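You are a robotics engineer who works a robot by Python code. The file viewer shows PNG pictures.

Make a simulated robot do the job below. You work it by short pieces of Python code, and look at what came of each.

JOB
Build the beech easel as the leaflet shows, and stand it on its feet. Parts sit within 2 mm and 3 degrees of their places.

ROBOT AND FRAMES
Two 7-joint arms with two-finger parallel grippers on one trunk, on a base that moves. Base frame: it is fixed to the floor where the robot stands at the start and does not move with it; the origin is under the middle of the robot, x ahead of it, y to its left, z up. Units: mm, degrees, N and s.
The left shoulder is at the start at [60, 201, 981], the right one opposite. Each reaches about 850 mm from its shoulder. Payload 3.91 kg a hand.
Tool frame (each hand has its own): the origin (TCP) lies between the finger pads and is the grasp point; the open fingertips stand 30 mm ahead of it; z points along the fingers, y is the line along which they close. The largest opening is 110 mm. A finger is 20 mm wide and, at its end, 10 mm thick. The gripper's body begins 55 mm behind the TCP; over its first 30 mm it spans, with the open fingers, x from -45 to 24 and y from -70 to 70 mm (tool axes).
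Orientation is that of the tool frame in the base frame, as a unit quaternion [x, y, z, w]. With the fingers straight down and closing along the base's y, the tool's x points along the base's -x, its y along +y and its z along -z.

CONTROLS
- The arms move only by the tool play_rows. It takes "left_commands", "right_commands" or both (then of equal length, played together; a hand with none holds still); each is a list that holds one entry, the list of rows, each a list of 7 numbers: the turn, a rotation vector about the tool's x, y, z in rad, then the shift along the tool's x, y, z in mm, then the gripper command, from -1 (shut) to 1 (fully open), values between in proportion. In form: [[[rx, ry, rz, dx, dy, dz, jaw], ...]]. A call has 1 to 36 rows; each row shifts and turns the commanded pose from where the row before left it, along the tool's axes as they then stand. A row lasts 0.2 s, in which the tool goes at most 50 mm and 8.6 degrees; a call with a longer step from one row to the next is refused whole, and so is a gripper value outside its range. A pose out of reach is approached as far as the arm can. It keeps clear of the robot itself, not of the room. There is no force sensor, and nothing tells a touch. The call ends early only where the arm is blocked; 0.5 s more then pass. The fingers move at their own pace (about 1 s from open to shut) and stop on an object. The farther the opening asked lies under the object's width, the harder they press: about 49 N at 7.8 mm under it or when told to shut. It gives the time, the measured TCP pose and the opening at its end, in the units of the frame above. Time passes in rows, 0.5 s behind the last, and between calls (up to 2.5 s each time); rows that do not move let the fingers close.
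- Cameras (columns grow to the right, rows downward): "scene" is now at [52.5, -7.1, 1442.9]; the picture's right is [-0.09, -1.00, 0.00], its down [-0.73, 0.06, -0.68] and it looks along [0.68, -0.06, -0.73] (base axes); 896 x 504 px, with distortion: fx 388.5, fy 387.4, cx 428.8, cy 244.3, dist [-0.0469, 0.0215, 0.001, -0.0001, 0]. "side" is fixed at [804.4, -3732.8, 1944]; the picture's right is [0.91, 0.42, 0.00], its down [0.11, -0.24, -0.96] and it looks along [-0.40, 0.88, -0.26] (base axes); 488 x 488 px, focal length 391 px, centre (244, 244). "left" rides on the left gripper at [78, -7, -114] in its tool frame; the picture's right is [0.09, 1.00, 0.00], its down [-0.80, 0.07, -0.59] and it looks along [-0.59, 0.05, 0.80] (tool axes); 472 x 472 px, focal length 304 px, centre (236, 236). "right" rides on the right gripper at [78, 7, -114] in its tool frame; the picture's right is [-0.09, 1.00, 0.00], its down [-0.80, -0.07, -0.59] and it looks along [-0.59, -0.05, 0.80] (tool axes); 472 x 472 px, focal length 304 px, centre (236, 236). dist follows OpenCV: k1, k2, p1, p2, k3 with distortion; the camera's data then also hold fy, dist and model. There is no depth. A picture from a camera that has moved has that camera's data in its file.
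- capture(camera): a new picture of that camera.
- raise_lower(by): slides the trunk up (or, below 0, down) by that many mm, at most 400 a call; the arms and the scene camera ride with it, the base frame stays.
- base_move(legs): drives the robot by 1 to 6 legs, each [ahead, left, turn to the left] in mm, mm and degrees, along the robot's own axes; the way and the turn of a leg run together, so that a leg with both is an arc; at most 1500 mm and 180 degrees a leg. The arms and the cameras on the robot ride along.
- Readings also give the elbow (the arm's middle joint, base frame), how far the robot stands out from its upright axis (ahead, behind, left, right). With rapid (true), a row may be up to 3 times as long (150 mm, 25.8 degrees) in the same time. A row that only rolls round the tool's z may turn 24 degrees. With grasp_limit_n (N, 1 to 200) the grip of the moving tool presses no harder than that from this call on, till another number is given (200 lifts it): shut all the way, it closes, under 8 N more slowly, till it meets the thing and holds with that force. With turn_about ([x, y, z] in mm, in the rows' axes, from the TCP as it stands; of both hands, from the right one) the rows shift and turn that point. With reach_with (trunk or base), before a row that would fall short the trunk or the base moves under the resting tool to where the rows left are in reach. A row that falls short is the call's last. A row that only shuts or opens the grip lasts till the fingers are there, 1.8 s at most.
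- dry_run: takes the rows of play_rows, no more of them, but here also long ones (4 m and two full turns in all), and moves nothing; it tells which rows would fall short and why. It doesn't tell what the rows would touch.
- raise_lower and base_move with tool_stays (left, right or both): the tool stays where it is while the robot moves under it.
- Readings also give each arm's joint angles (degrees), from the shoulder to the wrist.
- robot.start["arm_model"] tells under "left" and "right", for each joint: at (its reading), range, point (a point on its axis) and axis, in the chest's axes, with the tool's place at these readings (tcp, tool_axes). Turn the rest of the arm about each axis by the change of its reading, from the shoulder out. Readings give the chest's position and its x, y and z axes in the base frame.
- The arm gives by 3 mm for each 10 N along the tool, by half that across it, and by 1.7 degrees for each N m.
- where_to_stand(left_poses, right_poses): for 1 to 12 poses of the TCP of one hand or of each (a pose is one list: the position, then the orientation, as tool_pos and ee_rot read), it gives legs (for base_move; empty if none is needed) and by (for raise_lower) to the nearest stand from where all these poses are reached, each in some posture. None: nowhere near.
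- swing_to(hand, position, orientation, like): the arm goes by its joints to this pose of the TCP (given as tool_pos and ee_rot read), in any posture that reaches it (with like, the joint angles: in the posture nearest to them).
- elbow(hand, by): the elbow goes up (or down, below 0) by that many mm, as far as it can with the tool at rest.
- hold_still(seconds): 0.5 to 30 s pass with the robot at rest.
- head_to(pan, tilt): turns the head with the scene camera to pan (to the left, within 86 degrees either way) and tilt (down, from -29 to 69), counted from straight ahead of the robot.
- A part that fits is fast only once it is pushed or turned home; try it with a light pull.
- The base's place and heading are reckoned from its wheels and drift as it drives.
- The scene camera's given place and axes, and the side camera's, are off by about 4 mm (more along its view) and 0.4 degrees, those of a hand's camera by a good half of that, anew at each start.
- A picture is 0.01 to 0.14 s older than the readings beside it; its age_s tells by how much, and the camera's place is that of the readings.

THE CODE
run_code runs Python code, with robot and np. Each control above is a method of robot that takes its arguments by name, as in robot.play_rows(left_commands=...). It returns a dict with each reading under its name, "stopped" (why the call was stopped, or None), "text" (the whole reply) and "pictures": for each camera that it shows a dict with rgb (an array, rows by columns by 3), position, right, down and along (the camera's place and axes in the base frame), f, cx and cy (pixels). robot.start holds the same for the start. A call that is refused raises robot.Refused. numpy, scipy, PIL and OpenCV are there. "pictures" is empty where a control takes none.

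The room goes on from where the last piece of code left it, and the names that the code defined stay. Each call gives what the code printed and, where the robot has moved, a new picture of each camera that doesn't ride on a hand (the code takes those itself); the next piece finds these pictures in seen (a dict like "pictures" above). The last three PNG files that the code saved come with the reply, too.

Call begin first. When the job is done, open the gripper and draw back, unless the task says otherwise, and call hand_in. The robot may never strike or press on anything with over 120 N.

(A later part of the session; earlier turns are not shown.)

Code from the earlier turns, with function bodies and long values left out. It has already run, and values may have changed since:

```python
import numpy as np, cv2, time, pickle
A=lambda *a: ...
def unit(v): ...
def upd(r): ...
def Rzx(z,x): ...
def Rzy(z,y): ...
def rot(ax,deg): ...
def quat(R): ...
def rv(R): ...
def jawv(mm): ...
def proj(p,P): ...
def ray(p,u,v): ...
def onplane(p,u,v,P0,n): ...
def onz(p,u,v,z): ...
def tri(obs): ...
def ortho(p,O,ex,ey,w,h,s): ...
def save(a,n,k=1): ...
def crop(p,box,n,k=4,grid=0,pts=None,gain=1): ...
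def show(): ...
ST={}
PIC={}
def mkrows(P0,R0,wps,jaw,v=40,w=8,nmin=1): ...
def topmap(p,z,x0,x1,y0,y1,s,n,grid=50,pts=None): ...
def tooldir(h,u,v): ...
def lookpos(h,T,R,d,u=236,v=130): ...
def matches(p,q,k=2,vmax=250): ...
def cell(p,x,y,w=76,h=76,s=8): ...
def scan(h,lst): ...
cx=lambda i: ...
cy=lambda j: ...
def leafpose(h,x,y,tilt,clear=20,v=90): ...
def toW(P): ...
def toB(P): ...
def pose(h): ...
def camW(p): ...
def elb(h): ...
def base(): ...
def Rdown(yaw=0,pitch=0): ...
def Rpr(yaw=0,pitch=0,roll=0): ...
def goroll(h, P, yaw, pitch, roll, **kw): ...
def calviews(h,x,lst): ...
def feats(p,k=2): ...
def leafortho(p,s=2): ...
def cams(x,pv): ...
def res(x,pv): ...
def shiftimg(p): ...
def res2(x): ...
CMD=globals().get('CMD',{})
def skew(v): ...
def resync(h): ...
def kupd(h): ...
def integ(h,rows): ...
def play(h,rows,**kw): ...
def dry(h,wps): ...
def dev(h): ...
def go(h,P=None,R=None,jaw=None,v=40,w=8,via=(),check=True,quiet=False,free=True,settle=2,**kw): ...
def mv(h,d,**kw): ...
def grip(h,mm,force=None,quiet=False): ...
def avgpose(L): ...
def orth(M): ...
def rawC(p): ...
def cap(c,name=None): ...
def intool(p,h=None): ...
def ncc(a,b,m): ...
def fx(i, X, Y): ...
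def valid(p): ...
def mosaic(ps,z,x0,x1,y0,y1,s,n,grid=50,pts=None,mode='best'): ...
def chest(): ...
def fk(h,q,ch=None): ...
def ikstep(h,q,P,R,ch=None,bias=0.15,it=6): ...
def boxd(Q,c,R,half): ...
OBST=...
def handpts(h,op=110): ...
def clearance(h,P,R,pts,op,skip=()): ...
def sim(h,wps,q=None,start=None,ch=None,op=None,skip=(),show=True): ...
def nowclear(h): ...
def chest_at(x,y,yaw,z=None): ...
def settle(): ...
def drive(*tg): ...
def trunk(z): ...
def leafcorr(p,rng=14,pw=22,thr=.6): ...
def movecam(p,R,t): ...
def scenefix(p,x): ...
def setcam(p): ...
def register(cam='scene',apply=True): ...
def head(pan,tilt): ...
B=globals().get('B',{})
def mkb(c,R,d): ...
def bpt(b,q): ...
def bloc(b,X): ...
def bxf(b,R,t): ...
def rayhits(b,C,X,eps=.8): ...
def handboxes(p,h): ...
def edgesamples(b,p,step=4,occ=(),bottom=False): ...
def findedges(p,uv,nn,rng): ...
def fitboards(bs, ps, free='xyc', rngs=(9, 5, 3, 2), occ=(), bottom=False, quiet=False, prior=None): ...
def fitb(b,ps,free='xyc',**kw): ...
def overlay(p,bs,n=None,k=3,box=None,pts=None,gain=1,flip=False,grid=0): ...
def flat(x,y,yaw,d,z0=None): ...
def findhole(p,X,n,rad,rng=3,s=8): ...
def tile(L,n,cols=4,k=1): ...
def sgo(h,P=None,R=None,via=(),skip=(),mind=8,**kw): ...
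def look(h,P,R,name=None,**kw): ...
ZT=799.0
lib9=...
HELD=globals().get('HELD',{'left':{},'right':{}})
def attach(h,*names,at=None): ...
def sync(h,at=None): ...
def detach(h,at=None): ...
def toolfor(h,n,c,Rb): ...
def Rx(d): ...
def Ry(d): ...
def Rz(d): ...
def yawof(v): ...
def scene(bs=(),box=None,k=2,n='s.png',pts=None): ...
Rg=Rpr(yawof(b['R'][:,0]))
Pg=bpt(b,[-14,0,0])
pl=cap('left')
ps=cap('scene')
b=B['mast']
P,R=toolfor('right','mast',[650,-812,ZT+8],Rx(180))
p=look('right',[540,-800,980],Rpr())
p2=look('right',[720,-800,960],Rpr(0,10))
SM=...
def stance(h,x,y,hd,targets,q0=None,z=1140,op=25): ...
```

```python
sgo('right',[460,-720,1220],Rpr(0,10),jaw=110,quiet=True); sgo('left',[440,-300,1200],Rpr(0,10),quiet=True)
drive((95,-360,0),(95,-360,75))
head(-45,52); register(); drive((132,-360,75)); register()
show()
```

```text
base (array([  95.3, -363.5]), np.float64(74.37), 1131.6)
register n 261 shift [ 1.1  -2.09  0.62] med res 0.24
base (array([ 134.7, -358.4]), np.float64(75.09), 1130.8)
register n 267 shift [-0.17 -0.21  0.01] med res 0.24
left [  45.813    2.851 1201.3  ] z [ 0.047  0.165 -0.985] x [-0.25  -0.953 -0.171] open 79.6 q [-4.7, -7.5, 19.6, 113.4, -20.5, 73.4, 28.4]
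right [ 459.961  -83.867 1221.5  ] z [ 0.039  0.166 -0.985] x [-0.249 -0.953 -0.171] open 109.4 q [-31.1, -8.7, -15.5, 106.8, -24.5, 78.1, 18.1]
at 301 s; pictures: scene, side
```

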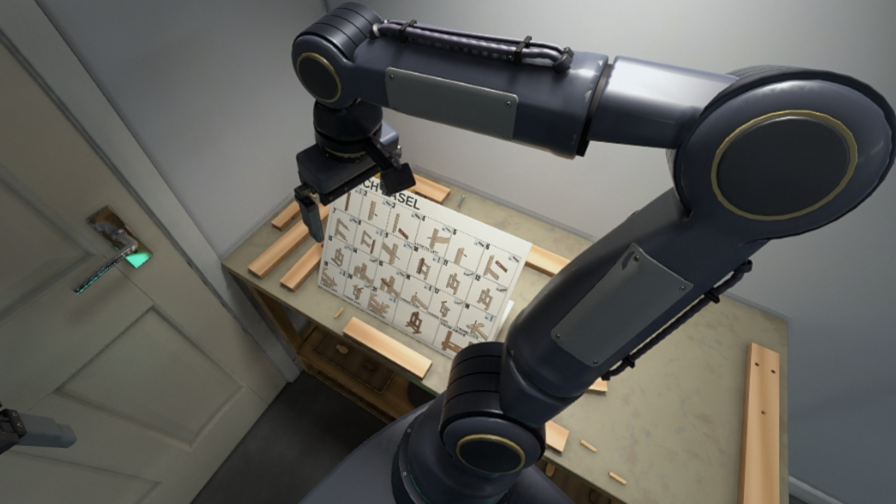

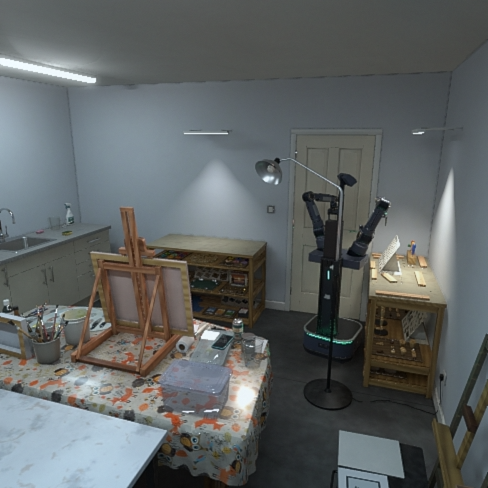

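```python
W=[]
sgo('right',[760,-120,1180],Rpr(90,10),quiet=True); W.append(cap('right'))
W.append(look('right',[790,-60,1000],Rpr(90,15)))
W.append(look('right',[850,-90,960],Rpr(100,35)))
W.append(look('right',[740,-100,960],Rpr(75,40)))
W.append(look('right',[790,-80,930],Rpr(90,0)))
print(nowclear('right'))
tile([q['rgb'][:290][::-1,::-1] for q in W[:4]],'c.png',2,2)
```

```text
{'leaflet': (74, 'hand')}
at 310 s; pictures: scene, side, c.png
```

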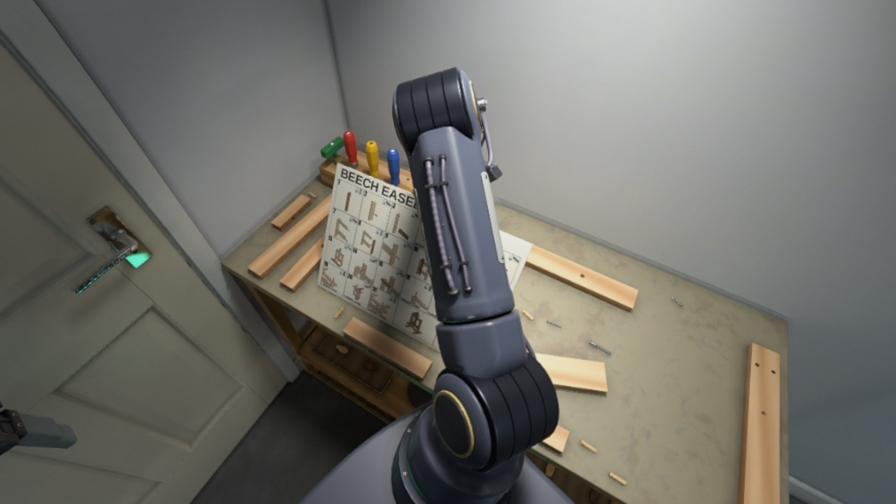

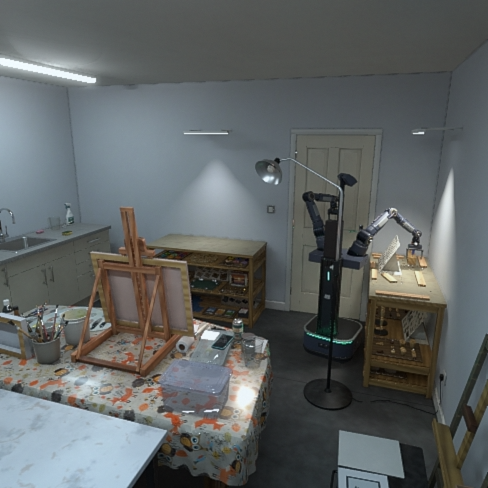

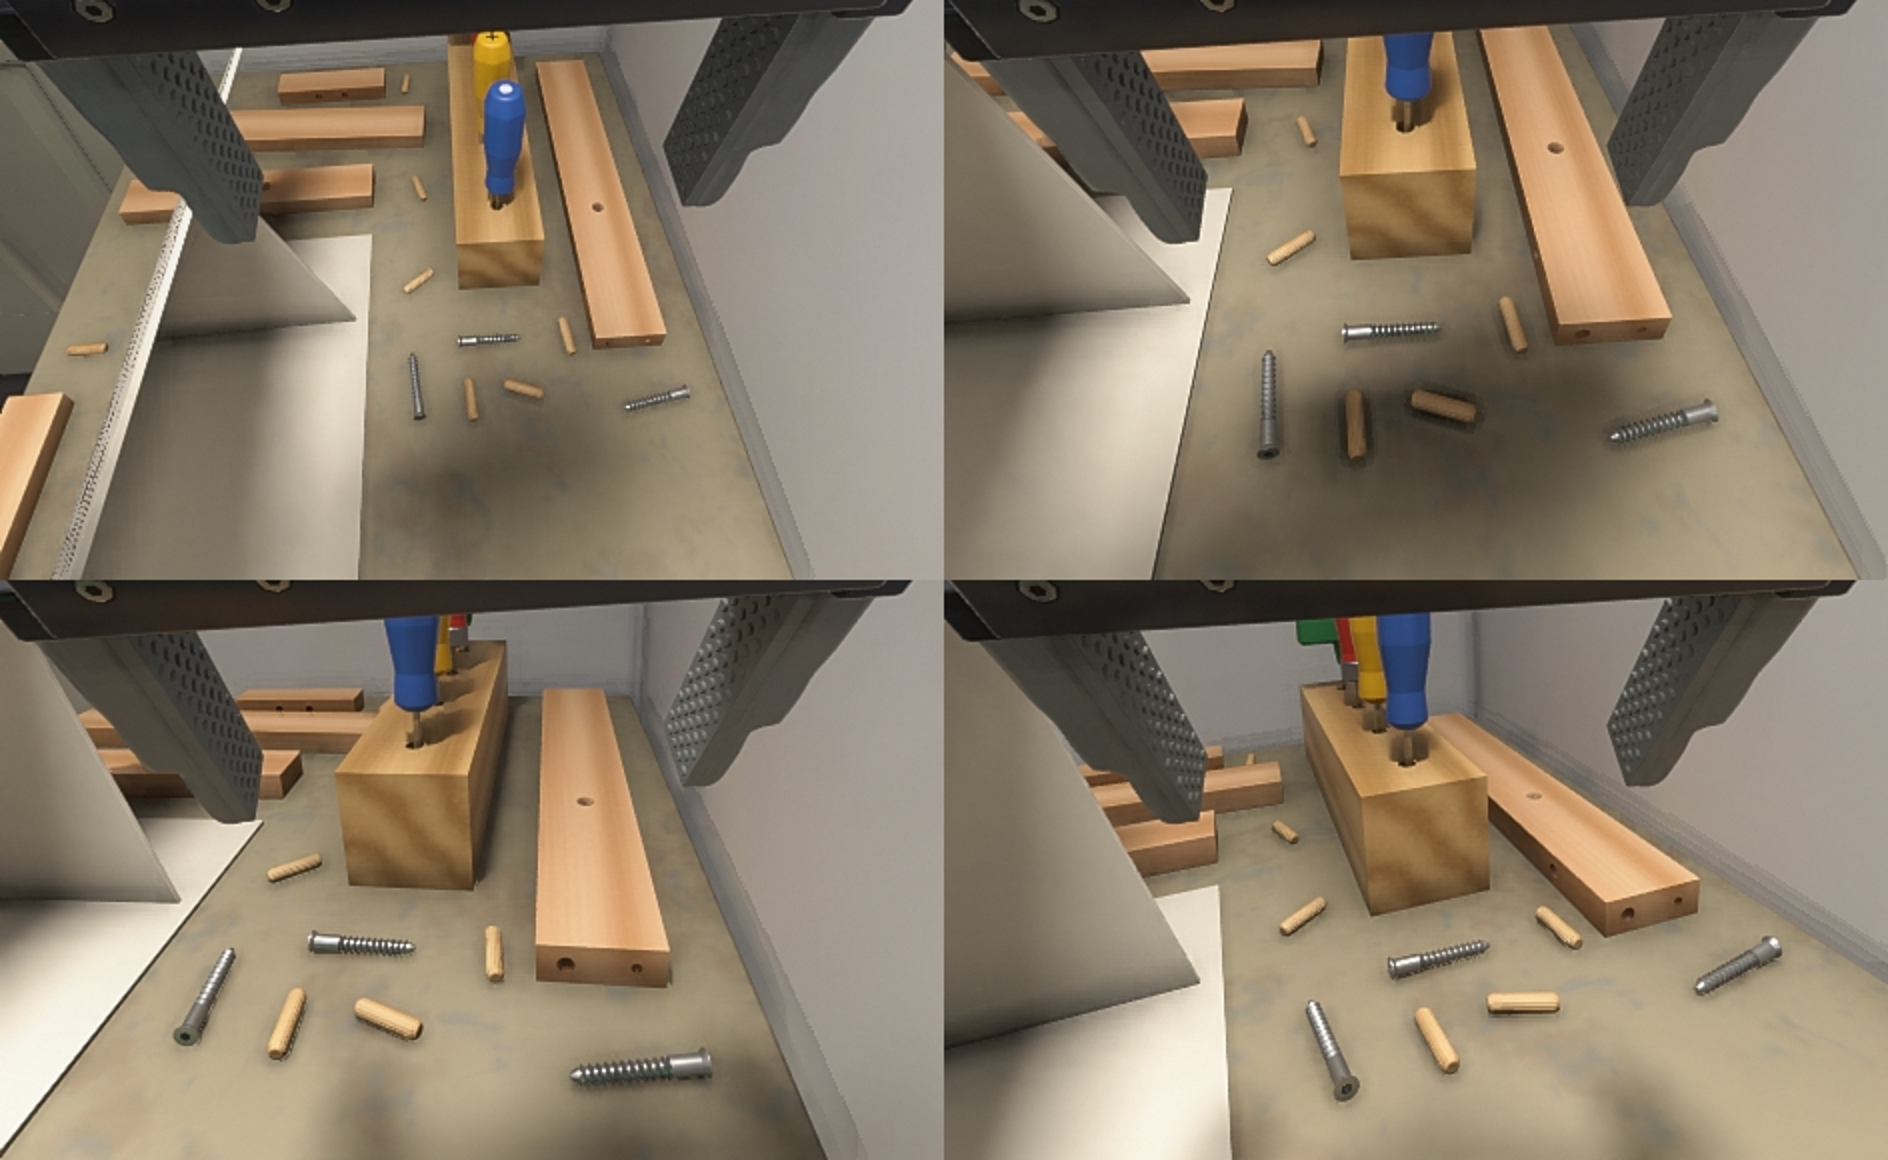

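```python
def fw(i,X,Y): return W[i],471-((X-(i%2)*944+.5)/2-.5),289-((Y-(i//2)*580+.5)/2-.5)
print('block top near-left',tri([fw(0,455,243),fw(1,1340,172),fw(2,336,772),fw(3,1363,797)]))
print('block top near-right',tri([fw(0,543,239),fw(1,1475,168),fw(2,468,773),fw(3,1488,776)]))
print('blue hole',tri([fw(0,497,203),fw(1,1405,125),fw(2,416,743),fw(3,1407,762)]))
L1=PIC['sv1left']
print('blue top',tri([fw(0,505,89),(L1,765/3,474/3)]),'yellow top',tri([fw(0,491,37),(L1,597/3,408/3)]))
print('rib foot',tri([fw(0,355,319),fw(1,1190,301),fw(2,179,901),fw(3,1198,981)]))
B['B']=fitb(flat(894,160,89,(340,56,20)),W,'xyzc')
mosaic(W[4:]+W[1:2],803,690,940,-70,100,5,'m.png',10);
```

```text
block top near-left (array([760.027,  58.392, 869.095]), [0.84, 1.02, 0.31, 0.7])
block top near-right (array([829.156,  54.861, 869.802]), [0.54, 0.33, 0.95, 0.61])
blue hole (array([796.004,  92.807, 869.884]), [0.17, 0.35, 0.24, 0.19])
blue top (array([799.323,  93.324, 996.615]), [0.28, 0.38]) yellow top (array([796.277, 153.67 , 996.122]), [0.21, 0.34])
rib foot (array([672.489,  36.167, 802.91 ]), [0.31, 0.66, 0.37, 0.77])
fit xyzc [ 0.31  3.75  0.9  -0.28] n 387 inl 0.93 c [894.3 163.7 809.9] d [340.  56.  20.] ax [0.022 1.    0.   ]
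at 310 s; pictures: m.png
```

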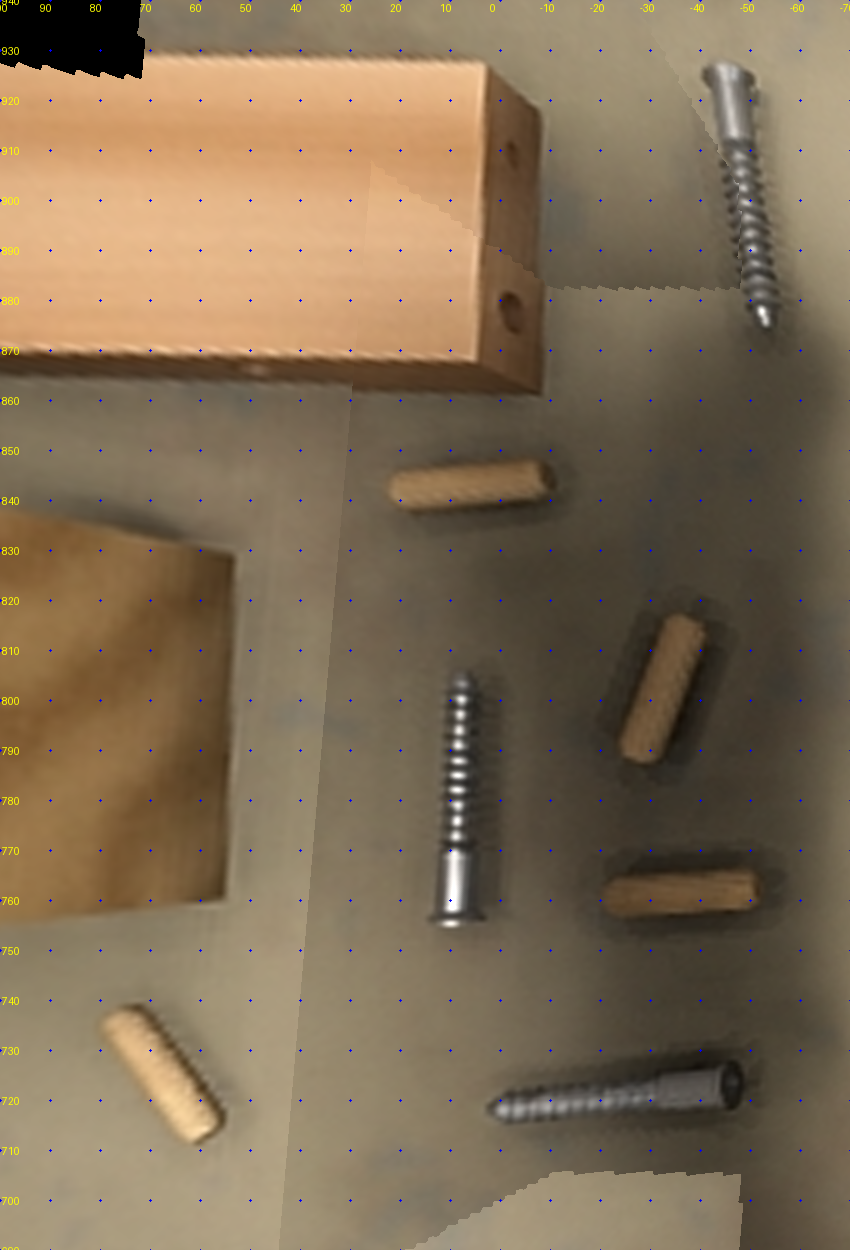

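```python
OBST['block']=(A(797,195,834),Rz(-1.5),A(36,140,36))
del OBST['tools']
for nm,y in(('blue',93),('yellow',155),('red',225),('green',295)): OBST[nm]=(A(798,y,933),np.eye(3),A(17 if nm!='green' else 40,17,65))
for k in('rib1b','rib2b','rib1','rib2'): OBST.pop(k)
for nm,y in(('rib1',36),('rib2',-215)):
    e=unit(A(580-672,0,960-802)); nrm=np.cross(e,[0,1,0]); nrm*=np.sign(nrm[0])
    OBST[nm]=(A(672,y,802)+e*92-nrm*40,np.stack([e,A(0,1,0),np.cross(e,[0,1,0])],1),A(92,3,40))
SM={'D6':(761.5,-36.5,-87),'D5':(802,-32.5,-20),'C3':(720.5,-22.5,-84),'C2':(780.5,8,178),'D4':(843,6,-85),'C1':(900.5,-49,8),'D3':(725,67.5,38)}  # screws: yaw points to the head
def options(h,x,y,yaw,up,z=ZT+.8,op=22,pitches=(0,),leans=(0,),yaws=None):
    out=[]
    for yw in yaws or (yaw,yaw+180):
        for pt in pitches:
            for ln in leans:
                R=Rz(yw)@Rx(ln)@Rpr(0,pt); low=(np.array([[a,b,30] for a in(-10,10) for b in(-op/2-8,op/2+8)])@R.T)[:,2].min()
                P=A(x,y,z-low)-(R@A(0,0,27))*[1,1,0]; U=A(P[0],P[1],up)
                q,e,near=sim(h,[(U,R),(P,R)],op=op,skip=['table'],show=False)
                out.append((min([v[0] for v in near.values()]+[30])-e*5-abs(pt)*.2-abs(ln)*.5-max(0,abs(q[6])-120)*.5,yw,pt,ln,P,R,U,q.round(),near))
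    out.sort(key=lambda t:-t[0]); return out
for k,v in SM.items():
    o=options('right',*v,930,pitches=(0,-15,15),leans=(0,-8,8))[0]; print(k,o[1:4],o[7],{a:b for a,b in o[8].items() if b[0]<40})
```

```text
D6 (93, 15, 0) [ 34.  52. -19.  79.  26.  32. -83.] {'leaflet': (32, 'fore')}
D5 (-20, 0, 8) [ 30.  57. -24.  67.  16.  39.  42.] {'block': (36, 'hand')}
C3 (96, 15, 8) [ 33.  52. -16.  78.  24.  40. -80.] {'leaflet': (27, 'hand')}
C2 (358, 0, 8) [ 27.  59. -24.  63.  16.  43.  28.] {'leaflet': (32, 'fore'), 'block': (23, 'hand'), 'blue': (13, 'hand')}
D4 (95, 15, 0) [ 38.  64. -18.  47.  20.  50. -76.] {'block': (39, 'hand')}
C1 (8, 15, 0) [ 33.  65. -31.  51.  11.  40.  19.] {'back': (33, 'hand')}
D3 (38, 0, 8) [ 21.  64. -24.  57.  16.  50.  -3.] {'leaflet': (5, 'fore'), 'block': (9, 'hand'), 'blue': (3, 'hand')}
at 310 s; pictures: none, as the robot has not moved
```

```python
def fetch(k,tx,ty=-720,tyaw=90,o=None,mind=5,h='right'):
    v=SM[k]; o=o or options(h,*v,930,pitches=(0,-15,15),leans=(0,-8,8))[0]; _,yw,pt,ln,P,R,U,_,_=o
    sgo(h,U,R,jaw=22,quiet=True,mind=mind); sgo(h,P+[0,0,12],R,quiet=True,skip=['table'],mind=mind,v=25); go(h,P,R,v=6,quiet=True,free=False); d0=dev(h)[0]
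    w=grip(h,0,quiet=True); go(h,U,R,quiet=True,v=25); p=cap(h); print(k,'dev',d0,'width',w,ST[h+'_opening'])
    assert w>3.5
    dy=(tyaw-v[2]+180)%360-180
    if k[0]=='D': dy=min([(tyaw-yw+180)%360-180,(tyaw+180-yw+180)%360-180],key=lambda d:abs((yw+d+20+180)%360-180))
    R2=Rz(dy)@R; P2=A(tx,ty,0)+Rz(dy)@(P-[v[0],v[1],0]); Rm=Rz(dy/2)@R
    sgo(h,P2+[0,0,50],R2,via=[([790,-200,950],R),([760,-450,950],Rm)],quiet=True,mind=mind)
    go(h,P2+[0,0,6],R2,quiet=True,v=20); go(h,P2+[0,0,.2],R2,v=3,quiet=True,free=False)
    grip(h,18,quiet=True); mv(h,[0,0,70],quiet=True); p2=cap(h); SM[k]=(tx,ty,tyaw)
    sgo(h,[790,-200,960],Rpr(20,0),via=[([760,-450,950],Rm)],quiet=True,mind=mind)
    return [crop(p,(120,100,350,290),None,2),crop(p2,(120,0,350,190),None,2)]
out=fetch('D6',560,o=options('right',*SM['D6'],930,yaws=(93,))[0]); tile(out,'c.png')
```

```text
D6 dev [-0.4 -0.9 -0.7] width 6.0 6.0
Traceback (most recent call last):
  File "code37", line 15, in <module>
    out=fetch('D6',560,o=options('right',*SM['D6'],930,yaws=(93,))[0]); tile(out,'c.png')
  File "code37", line 10, in fetch
    sgo(h,P2+[0,0,50],R2,via=[([790,-200,950],R),([760,-450,950],Rm)],quiet=True,mind=mind)
    ~~~^^^^^^^^^^^^^^^^^^^^^^^^^^^^^^^^^^^^^^^^^^^^^^^^^^^^^^^^^^^^^^^^^^^^^^^^^^^^^^^^^^^^
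RuntimeError: right hand would fall short: row 3 (row 3: joint 1, 7 at its end (1 is at the shoulder); short by 330.0 mm and 85.0 degrees; another posture of the arm reaches the last pose; with reach_with the robot looks for a place from which the rows are in reach)
at 317 s; pictures: scene, side
```

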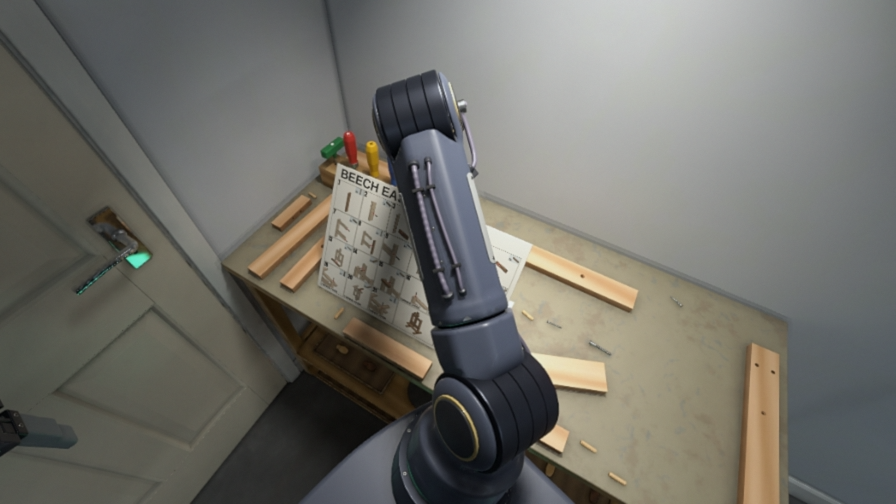

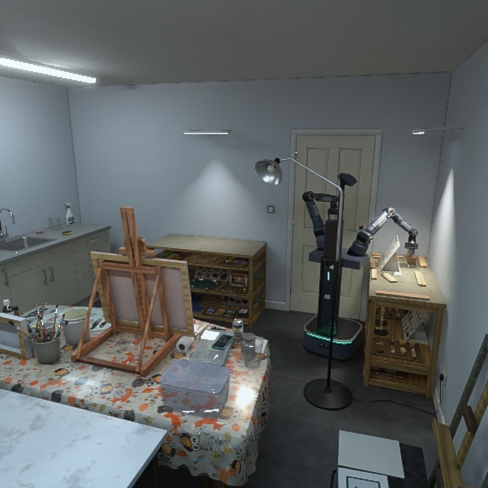

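```python
def take(k,o=None,mind=5,h='right'):
    v=SM[k]; o=o or options(h,*v,930,pitches=(0,-15,15),leans=(0,-8,8))[0]; _,yw,pt,ln,P,R,U,_,_=o
    sgo(h,U,R,jaw=22,quiet=True,mind=mind); sgo(h,P+[0,0,12],R,quiet=True,skip=['table'],mind=mind,v=25); go(h,P,R,v=6,quiet=True,free=False); d0=dev(h)[0]
    w=grip(h,0,quiet=True); go(h,U,R,quiet=True,v=25); print(k,'dev',d0,'width',w,ST[h+'_opening'])
    assert w>3.5
    return o
def put(k,o,tx,ty=-720,tyaw=90,mind=5,h='right',via1=(790,-200,950)):
    v=SM[k]; _,yw,pt,ln,P,R,U,_,_=o; p=cap(h); yw=(yw+180)%360-180
    c=[tyaw-v[2]+a for a in(np.arange(-4,5)*180 if k[0]=='D' else np.arange(-2,3)*360)]; dy=min(c,key=lambda d:abs(yw+d+50))
    R2=Rz(dy)@R; P2=A(tx,ty,0)+Rz(dy)@(P-[v[0],v[1],0]); Rm=Rz(dy/2)@R
    sgo(h,P2+[0,0,50],R2,via=[(via1,R),([760,-450,950],Rm)],quiet=True,mind=mind)
    go(h,P2+[0,0,6],R2,quiet=True,v=20); go(h,P2+[0,0,.2],R2,v=3,quiet=True,free=False)
    grip(h,18,quiet=True); mv(h,[0,0,70],quiet=True); p2=cap(h); SM[k]=(tx,ty,tyaw); print(ST[h+'_joint angles'])
    sgo(h,[790,-200,960],Rpr(20,0),via=[([760,-450,950],Rpr(-30,0))],quiet=True,mind=mind)
    return [crop(p,(120,100,350,290),None,2),crop(p2,(120,0,350,190),None,2)]
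o=options('right',*SM['D6'],930,yaws=(93,))[0]
out=put('D6',o,580); tile(out,'c.png')
```

```text
[94.5, 48.8, -60.3, 95.8, 69.2, 61.8, -13.7]
at 333 s; pictures: scene, side, c.png
```

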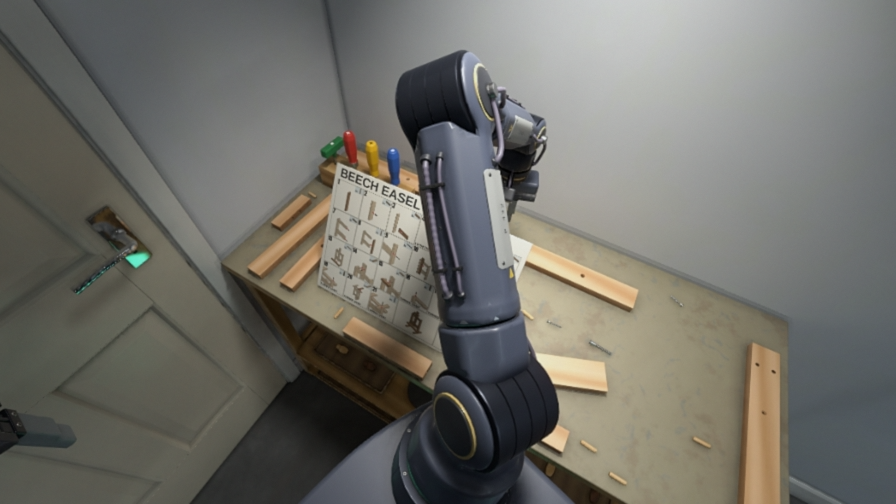

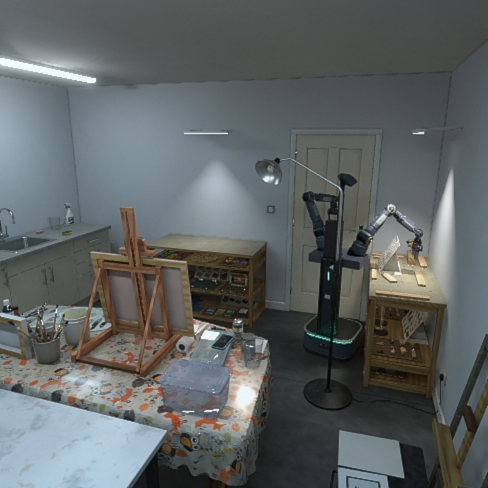

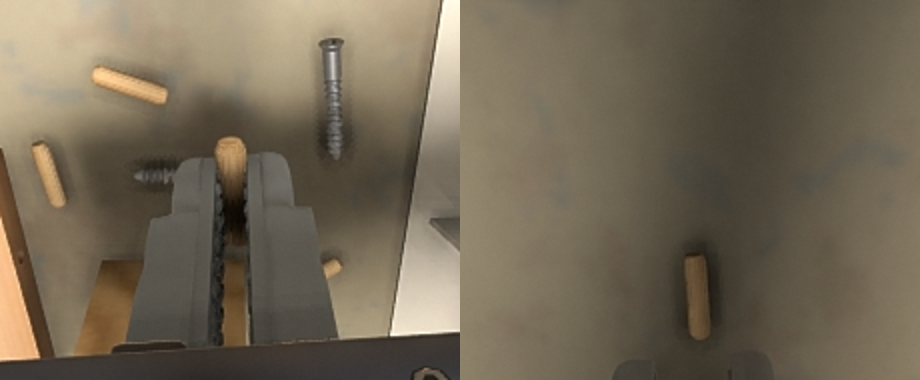

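```python
out=[]
for k,tx,tyaw in[('D5',540,90),('C3',700,90),('D4',620,90),('C1',780,-90),('C2',740,90)]:
    o=take(k); out+=put(k,o,tx,tyaw=tyaw)
tile(out,'c.png',4)
```

```text
D5 dev [2.4 0.8 1.4] width 6.2 6.2
[101.2, 47.2, -58.4, 103.8, 78.9, 63.6, -30.2]
C3 dev [-0.6 -0.2  0.2] width 5.3 5.3
[80.6, 47.6, -61.4, 92.9, 75.2, 44.3, -2.0]
right at [845.1  -2.2 849.7] err [ 1.5 -1.2  6.3] rot [ 0.2 -0.6 -0.2] open 21.9 elb [ 605. -161. 1218.] DEVIATES
D4 dev [ 0.8 -0.3 16.2] width 0.3 0.3
Traceback (most recent call last):
  File "code39", line 4, in <module>
    o=take(k); out+=put(k,o,tx,tyaw=tyaw)
  File "code38", line 6, in take
    assert w>3.5
           ^^^^^
AssertionError
at 385 s; pictures: scene, side
```

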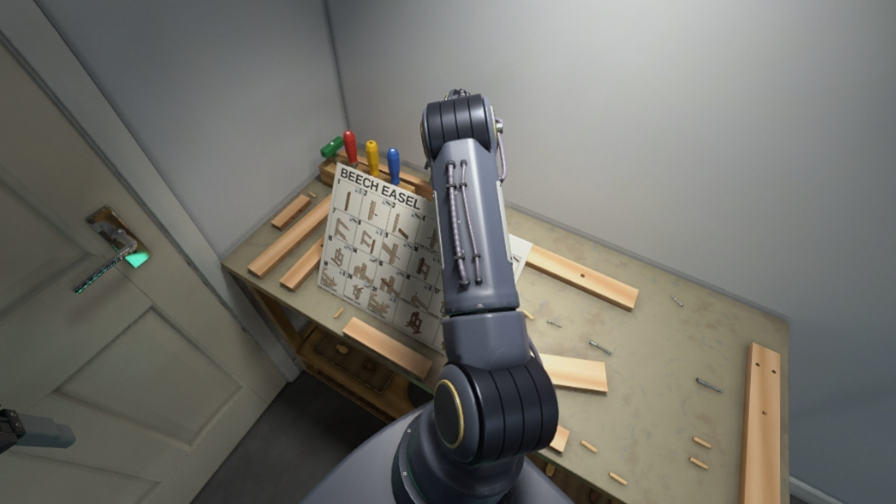

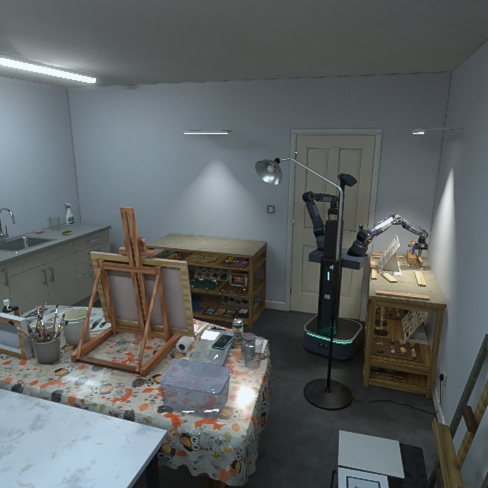

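```python
def clearance(h,P,R,pts,op,skip=()):
    Q=P+handpts(h,op)@R.T; t=np.linspace(0,1,10)[:,None]
    U=pts[1]+t*(pts[3]-pts[1]); F=pts[3]+t*(pts[5]-pts[3]); out={}
    obs=dict(OBST); obs.update({k:(b['c'],b['R'],b['d']/2) for k,b in B.items() if k not in HELD['left'] and k not in HELD['right']})
    for k,o in obs.items():
        if k in skip: continue
        out[k]=min((boxd(Q,*o).min(),'hand'),(boxd(U,*o).min()-68,'upper'),(boxd(F,*o).min()-50,'fore'))
    return out
p=look('right',[820,-40,930],Rpr(90,5),jaw=60)
b=fitb(B['B'],[p],'xyc'); B['B']=b
mosaic([p],803,690,940,-70,100,4,'m.png',10); print(ST['right_joint angles'],dev('right'))
```

```text
fit xyc [-16.01  -1.52   3.39] n 22 inl 0.86 c [878.3 162.2 809.9] d [340.  56.  20.] ax [-0.037  0.999  0.   ]
[21.9, 52.4, -41.3, 61.4, 25.9, 58.2, -71.3] (array([ 0.1,  1.3, -0.2]), array([-0.2,  0. , -0.2]))
at 387 s; pictures: scene, side, m.png
```

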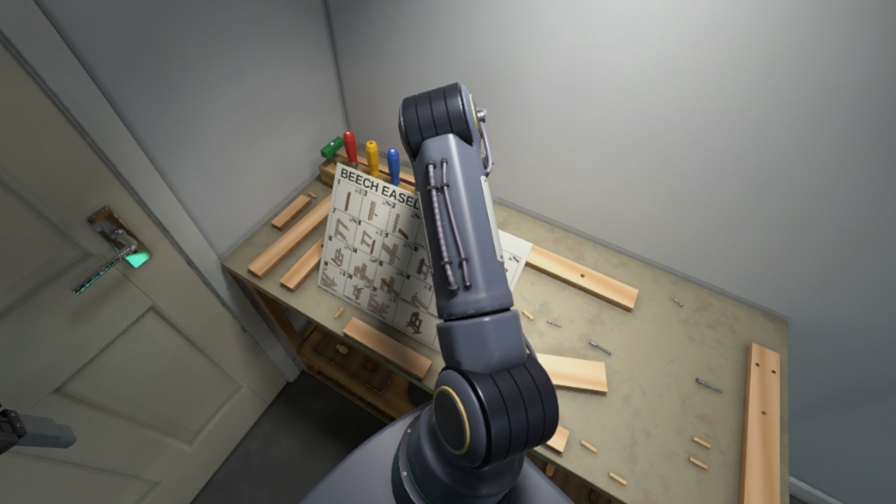

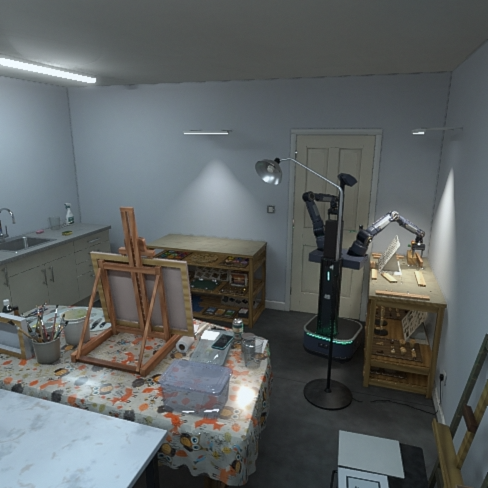

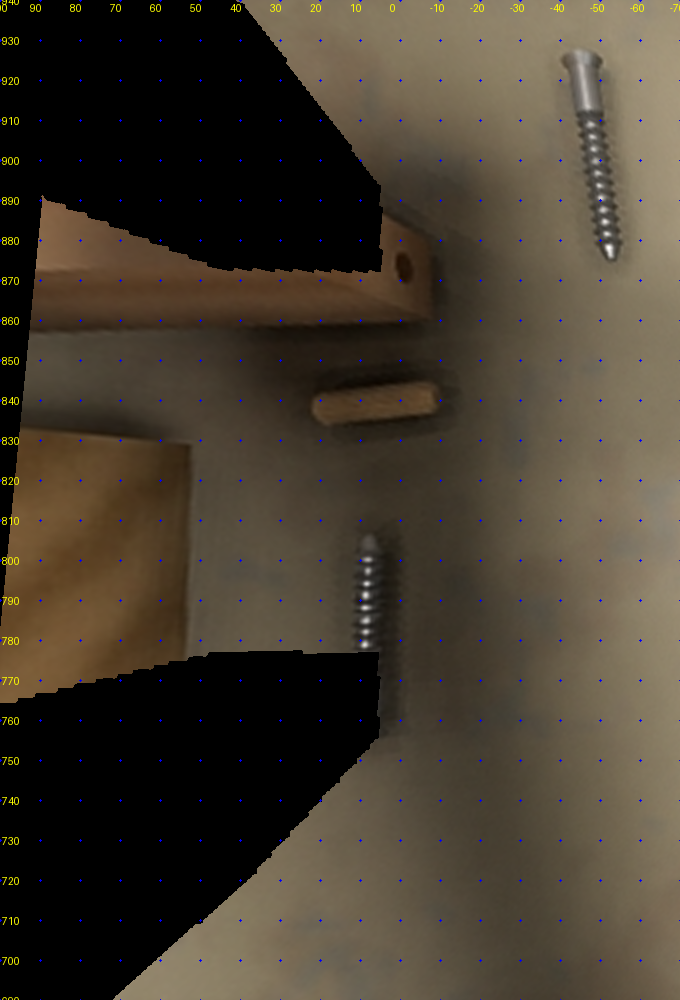

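```python
B['B']=flat(891,163.7,89.5,(340,56,20)); SM['D4']=(839.5,6,-85)
def take(k,o=None,mind=3,h='right',op=22):
    v=SM[k]; o=o or options(h,*v,930,pitches=(0,-15,15),leans=(0,-8,8),op=op)[0]; _,yw,pt,ln,P,R,U,_,near=o; print(k,yw,pt,ln,{a:b for a,b in near.items() if b[0]<25})
    sgo(h,U,R,jaw=op,quiet=True,mind=mind); sgo(h,P+[0,0,12],R,quiet=True,skip=['table'],mind=mind,v=25)
    assert np.abs(dev(h)[0]).max()<3.2,dev(h)
    go(h,P,R,v=6,quiet=True,free=False); d0=dev(h)[0]
    w=grip(h,0,quiet=True); go(h,U,R,quiet=True,v=25); print(k,'dev',d0,'width',w,ST[h+'_opening'])
    assert w>3.5
    return o
out=[]
for k,tx,tyaw in[('C1',780,-90),('C2',740,90)]:
    o=take(k); out+=put(k,o,tx,tyaw=tyaw)
p=look('right',[850,-90,960],Rpr(95,25),jaw=110); p2=look('right',[830,-60,1060],Rpr(90,15))
B['B']=fitb(B['B'],[p,p2],'xyc')
tile(out,'c.png',4); tile([overlay(q,[B['B']],k=2,flip=True) for q in(p,p2)],'d.png')
```

```text
C1 8 15 0 {'B': (20, 'hand')}
C1 dev [0.9 0.  0.9] width 5.2 5.2
Traceback (most recent call last):
  File "code41", line 13, in <module>
    o=take(k); out+=put(k,o,tx,tyaw=tyaw)
                    ~~~^^^^^^^^^^^^^^^^^^
  File "code38", line 12, in put
    sgo(h,P2+[0,0,50],R2,via=[(via1,R),([760,-450,950],Rm)],quiet=True,mind=mind)
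    ~~~^^^^^^^^^^^^^^^^^^^^^^^^^^^^^^^^^^^^^^^^^^^^^^^^^^^^^^^^^^^^^^^^^^^^^^^^^^
RuntimeError: too near {'leaflet': (-2, 'hand')}
at 395 s; pictures: scene, side
```

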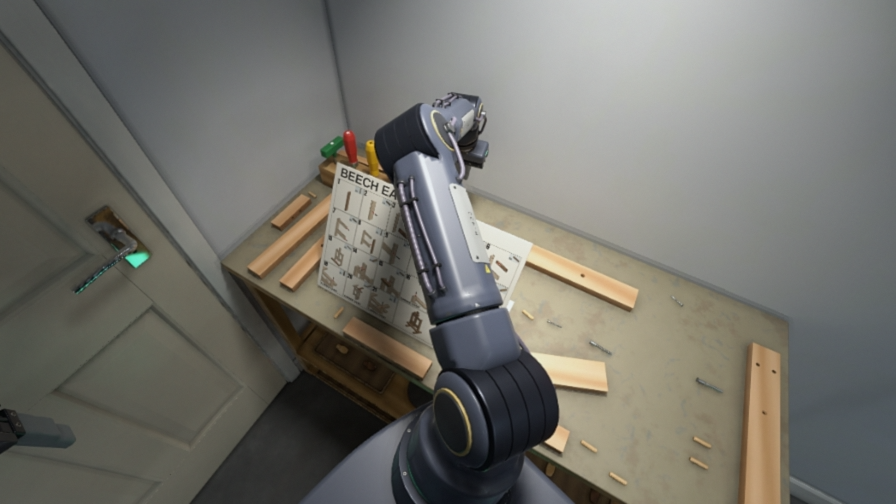

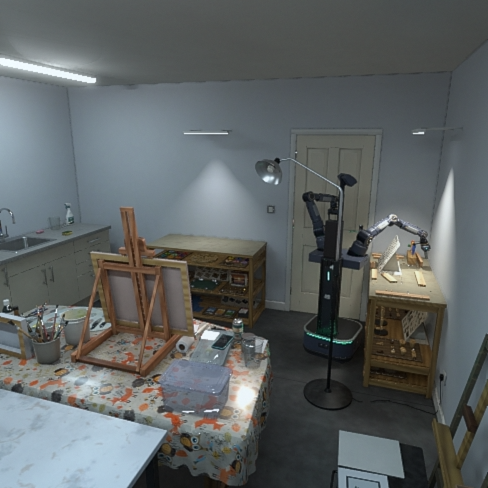

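```python
out=put('C1',o,780,tyaw=-90,via1=(850,-330,940))
o=take('C2'); out+=put('C2',o,740,tyaw=90,via1=(820,-300,940))
p=look('right',[850,-90,960],Rpr(95,25),jaw=110); p2=look('right',[830,-60,1060],Rpr(90,15))
B['B']=fitb(B['B'],[p,p2],'xyc')
tile(out,'c.png',4); tile([overlay(q,[B['B']],k=2,flip=True) for q in(p,p2)],'d.png')
```

```text
[79.9, 57.1, -65.9, 69.6, 60.1, 56.0, 24.7]
C2 358 0 8 {'block': (23, 'hand'), 'blue': (17, 'hand')}
C2 dev [ 0.1 -1.1  0.3] width 5.4 5.1
[91.3, 52.3, -57.0, 74.8, 71.0, 64.2, 6.5]
fit xyc [-4.01 -1.58  0.93] n 25 inl 0.88 c [887.  162.1 809. ] d [340.  56.  20.] ax [-0.007  1.     0.   ]
at 435 s; pictures: scene, side, c.png, d.png
```

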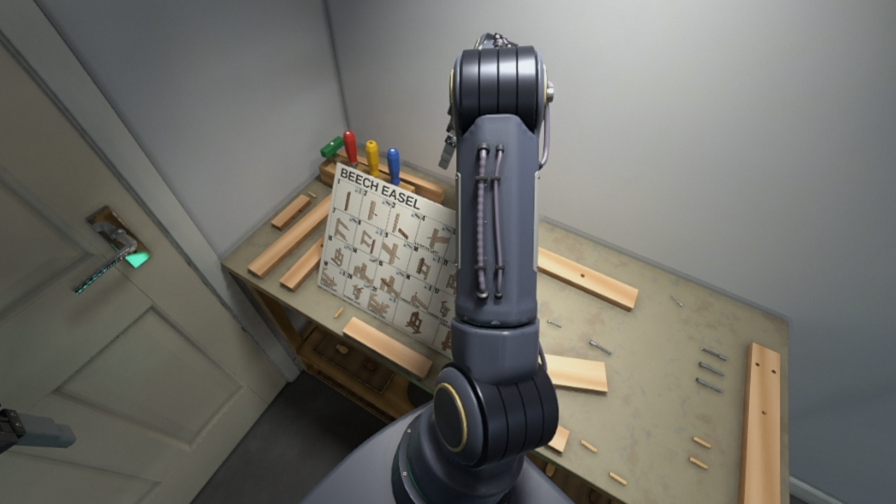

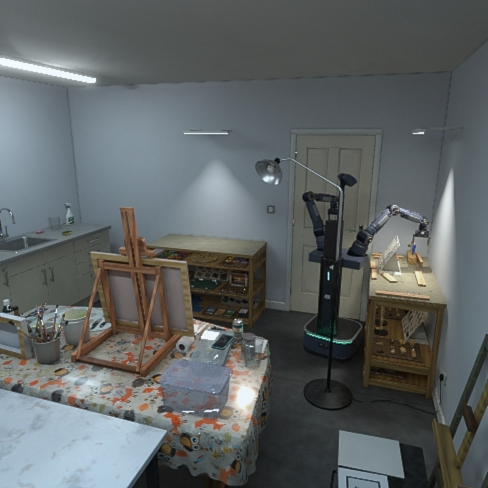

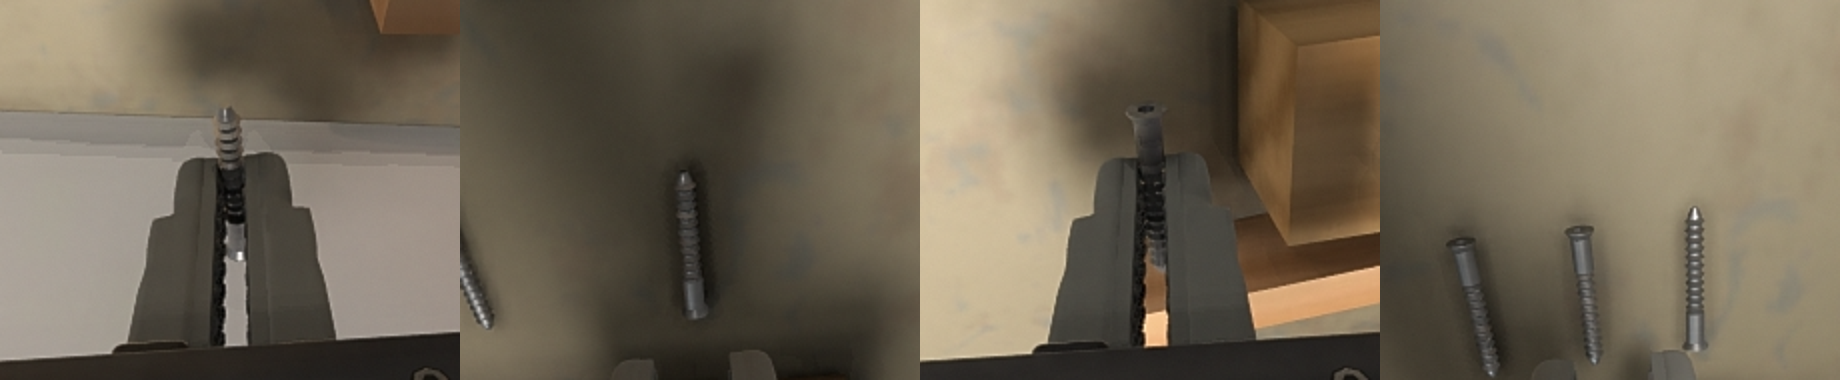

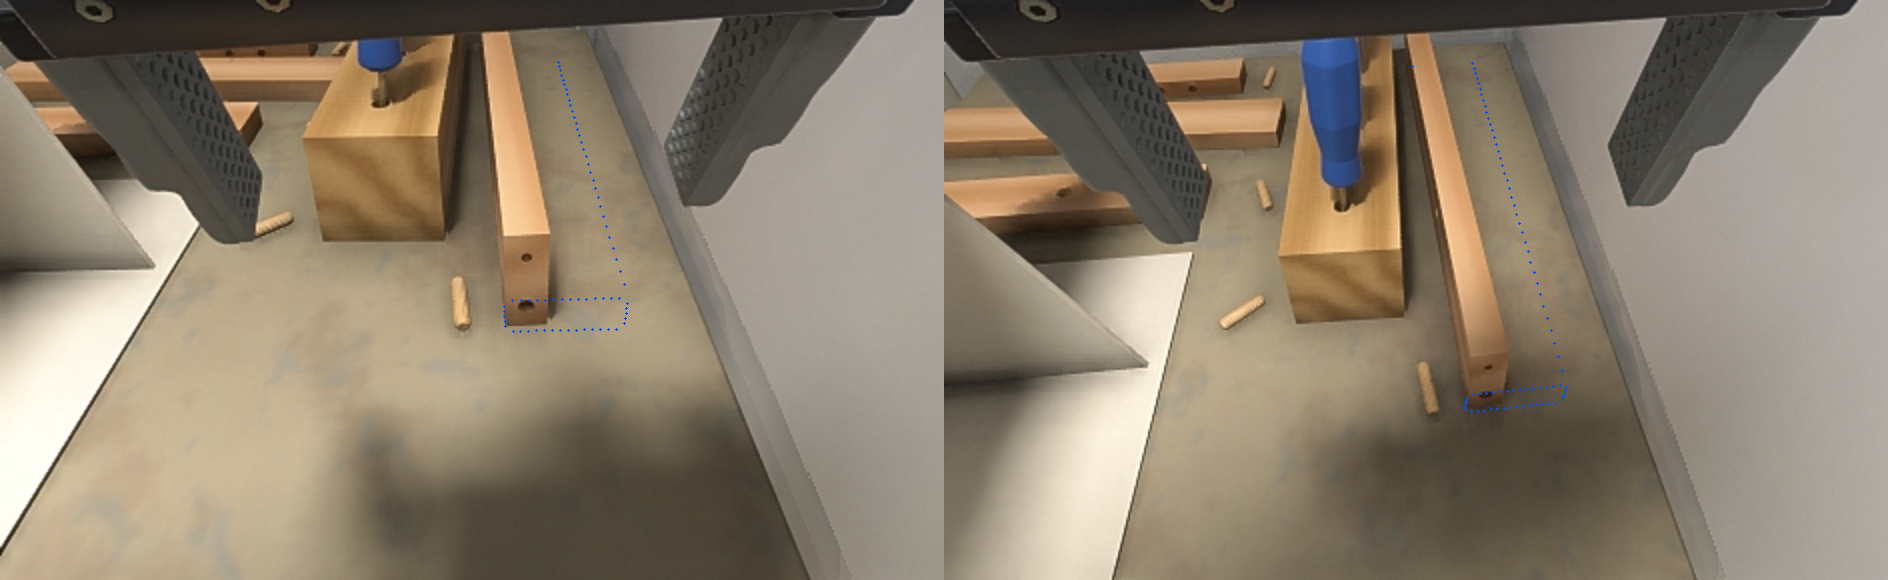

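```python
B['B']=fitb(mkb([869,163,ZT+28],Rzx([-1,0,0],[0,1,0]),(340,56,20)),[p,p2],'xyc')
def boxpts(b,step=25):
    h=b['d']/2; L=[]
    for a in range(3):
        t=np.linspace(-1,1,int(b['d'][a]/step)+2)
        for si in(-1,1):
            for sj in(-1,1):
                q=np.zeros((len(t),3)); q[:,a]=t; q[:,(a+1)%3]=si; q[:,(a+2)%3]=sj; L.append(q*h)
    return bpt(b,np.vstack(L))
def clearance(h,P,R,pts,op,skip=()):
    Q=P+handpts(h,op)@R.T; t=np.linspace(0,1,10)[:,None]
    U=pts[1]+t*(pts[3]-pts[1]); F=pts[3]+t*(pts[5]-pts[3]); out={}
    Hd=[P+boxpts(b)@R.T for b in HELD[h].values()]; Hd=np.vstack(Hd) if Hd else None
    obs=dict(OBST); obs.update({k:(b['c'],b['R'],b['d']/2) for k,b in B.items() if k not in HELD['left'] and k not in HELD['right']})
    for k,o in obs.items():
        if k in skip: continue
        out[k]=min((boxd(Q,*o).min(),'hand'),(boxd(U,*o).min()-68,'upper'),(boxd(F,*o).min()-50,'fore'),(1e9 if Hd is None else boxd(Hd,*o).min(),'held'))
    return out
pa=look('right',[820,-420,950],Rpr(90,0),via=[([820,-200,1000],Rpr(90,5))],jaw=80); pb=look('right',[820,-340,950],Rpr(90,0))
B['A']=fitb(flat(820.3,-370.6,89.5,(340,56,20)),[pa,pb],'xyc'); b=B['A']
Rg=Rpr(yawof(b['R'][:,0])); Pg=b['c'].copy(); Pg[2]=ZT+32
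sgo('right',Pg+[0,0,35],Rg,quiet=True); go('right',Pg,v=12); grip('right',0); attach('right','A')
mv('right',[0,0,70],v=15,quiet=True)
P,R=toolfor('right','A',[650,-635,ZT+10],np.eye(3))
sgo('right',P+[0,0,60],R,via=[([750,-520,900],Rg),([720,-580,900],Rpr(45))],v=30,w=6)
go('right',P+[0,0,4],R,v=15,quiet=True); go('right',P+[0,0,-.3],R,v=3,free=False); grip('right',76); detach('right'); mv('right',[0,0,90],quiet=True)
```

```text
fit xyc [-2.95  1.23  1.49] n 152 inl 0.9 c [866.  164.2 827. ] d [340.  56.  20.] ax [-0.026  1.     0.   ]
fit xyc [ 0.77 -0.01 -0.04] n 105 inl 1.0 c [ 821.1 -370.6  809. ] d [340.  56.  20.] ax [0.009 1.    0.   ]
right at [ 820.6 -370.4  832.1] err [-0.5  0.3  1.1] rot [ 0.   0.1 -0.2] open 79.8 elb [ 640. -297. 1281.] 
right opening 55.3 dev [-0.5  0.1  1. ] [ 0.1  0.2 -0.2]
right at [ 650.2 -635.3  891.8] err [ 0.2 -0.4  0.6] rot [ 0.2 -0.  -0.1] open 55.3 elb [ 625. -411. 1313.] 
right at [ 650.4 -634.9  830.7] err [ 0.4 -0.  -0.2] rot [ 0.1 -0.   0. ] open 55.3 elb [ 639. -433. 1275.] 
right opening 75.7 dev [-0.3  0.4  0. ] [ 0.1 -0.   0. ]
at 455 s; pictures: scene, side
```

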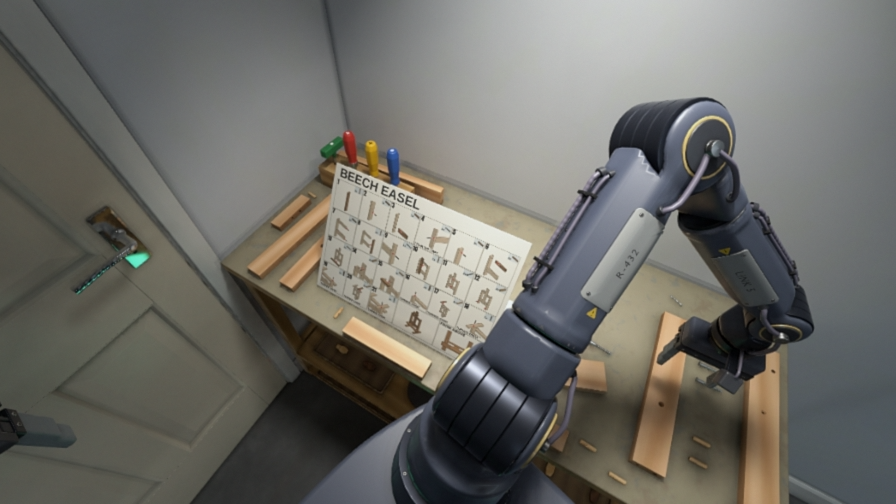

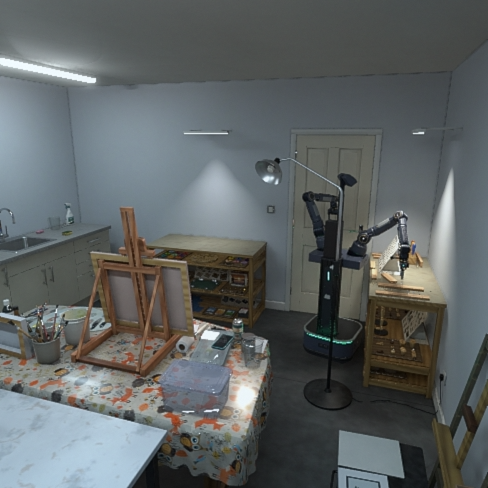

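```python
p=look('right',[860,-70,930],Rpr(90,20),via=[([780,-450,980],Rpr(30,0)),([820,-250,980],Rpr(70,5))],jaw=60)
B['B']=b=fitb(B['B'],[p,p2],'xyc')
yw=yawof(b['R'][:,0]); Rg=Rpr(yw,18); tip=bpt(b,[-140,0,0]); tip[2]=816; Pg=tip-Rg[:,2]*30
sim('right',[(Pg+[0,0,60],Rg),(Pg,Rg)],op=36)
overlay(p,[b],'c.png',2,flip=True)
sgo('right',Pg+[0,0,55],Rg,jaw=36,quiet=True,mind=3); go('right',Pg,v=8); assert np.abs(dev('right')[0]).max()<3
grip('right',0); attach('right','B')
mv('right',[3,0,2],v=2,free=False)
mv('right',[8,-120,0],v=15,free=False)
p=cap('right'); sync('right'); overlay(p,[B['B']],'d.png',2,flip=True)
```

```text
fit xyc [ 0.13 -0.23  0.07] n 148 inl 0.96 c [866.2 164.  827. ] d [340.  56.  20.] ax [-0.027  1.     0.   ]
right ikerr 0.0 q [ 40.  67. -18.  37.  22.  55. -73.] elb [ 630. -182. 1185.] {'leaflet': (47, 'fore'), 'table': (14, 'hand'), 'back': (23, 'hand'), 'block': (25, 'hand'), 'blue': (37, 'hand'), 'B': (8, 'hand')}
right at [870.7  14.4 843.9] err [ 0.4 -0.4 -0.6] rot [0.1 0.1 0. ] open 35.5 elb [ 625. -172. 1183.] 
right opening 19.5 dev [-1.1 -0.9 -0.6] [-0.   0.1  0. ]
right at [872.6  14.  846.2] err [-0.7 -0.7 -0.2] rot [-0.2  0.1  0.3] open 19.5 elb [ 625. -174. 1184.] 
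right at [ 880.4 -105.1  845.1] err [-0.9  0.2 -1.3] rot [-0.3  0.1  0. ] open 19.5 elb [ 642. -229. 1236.]
at 467 s; pictures: scene, side, c.png, d.png
```

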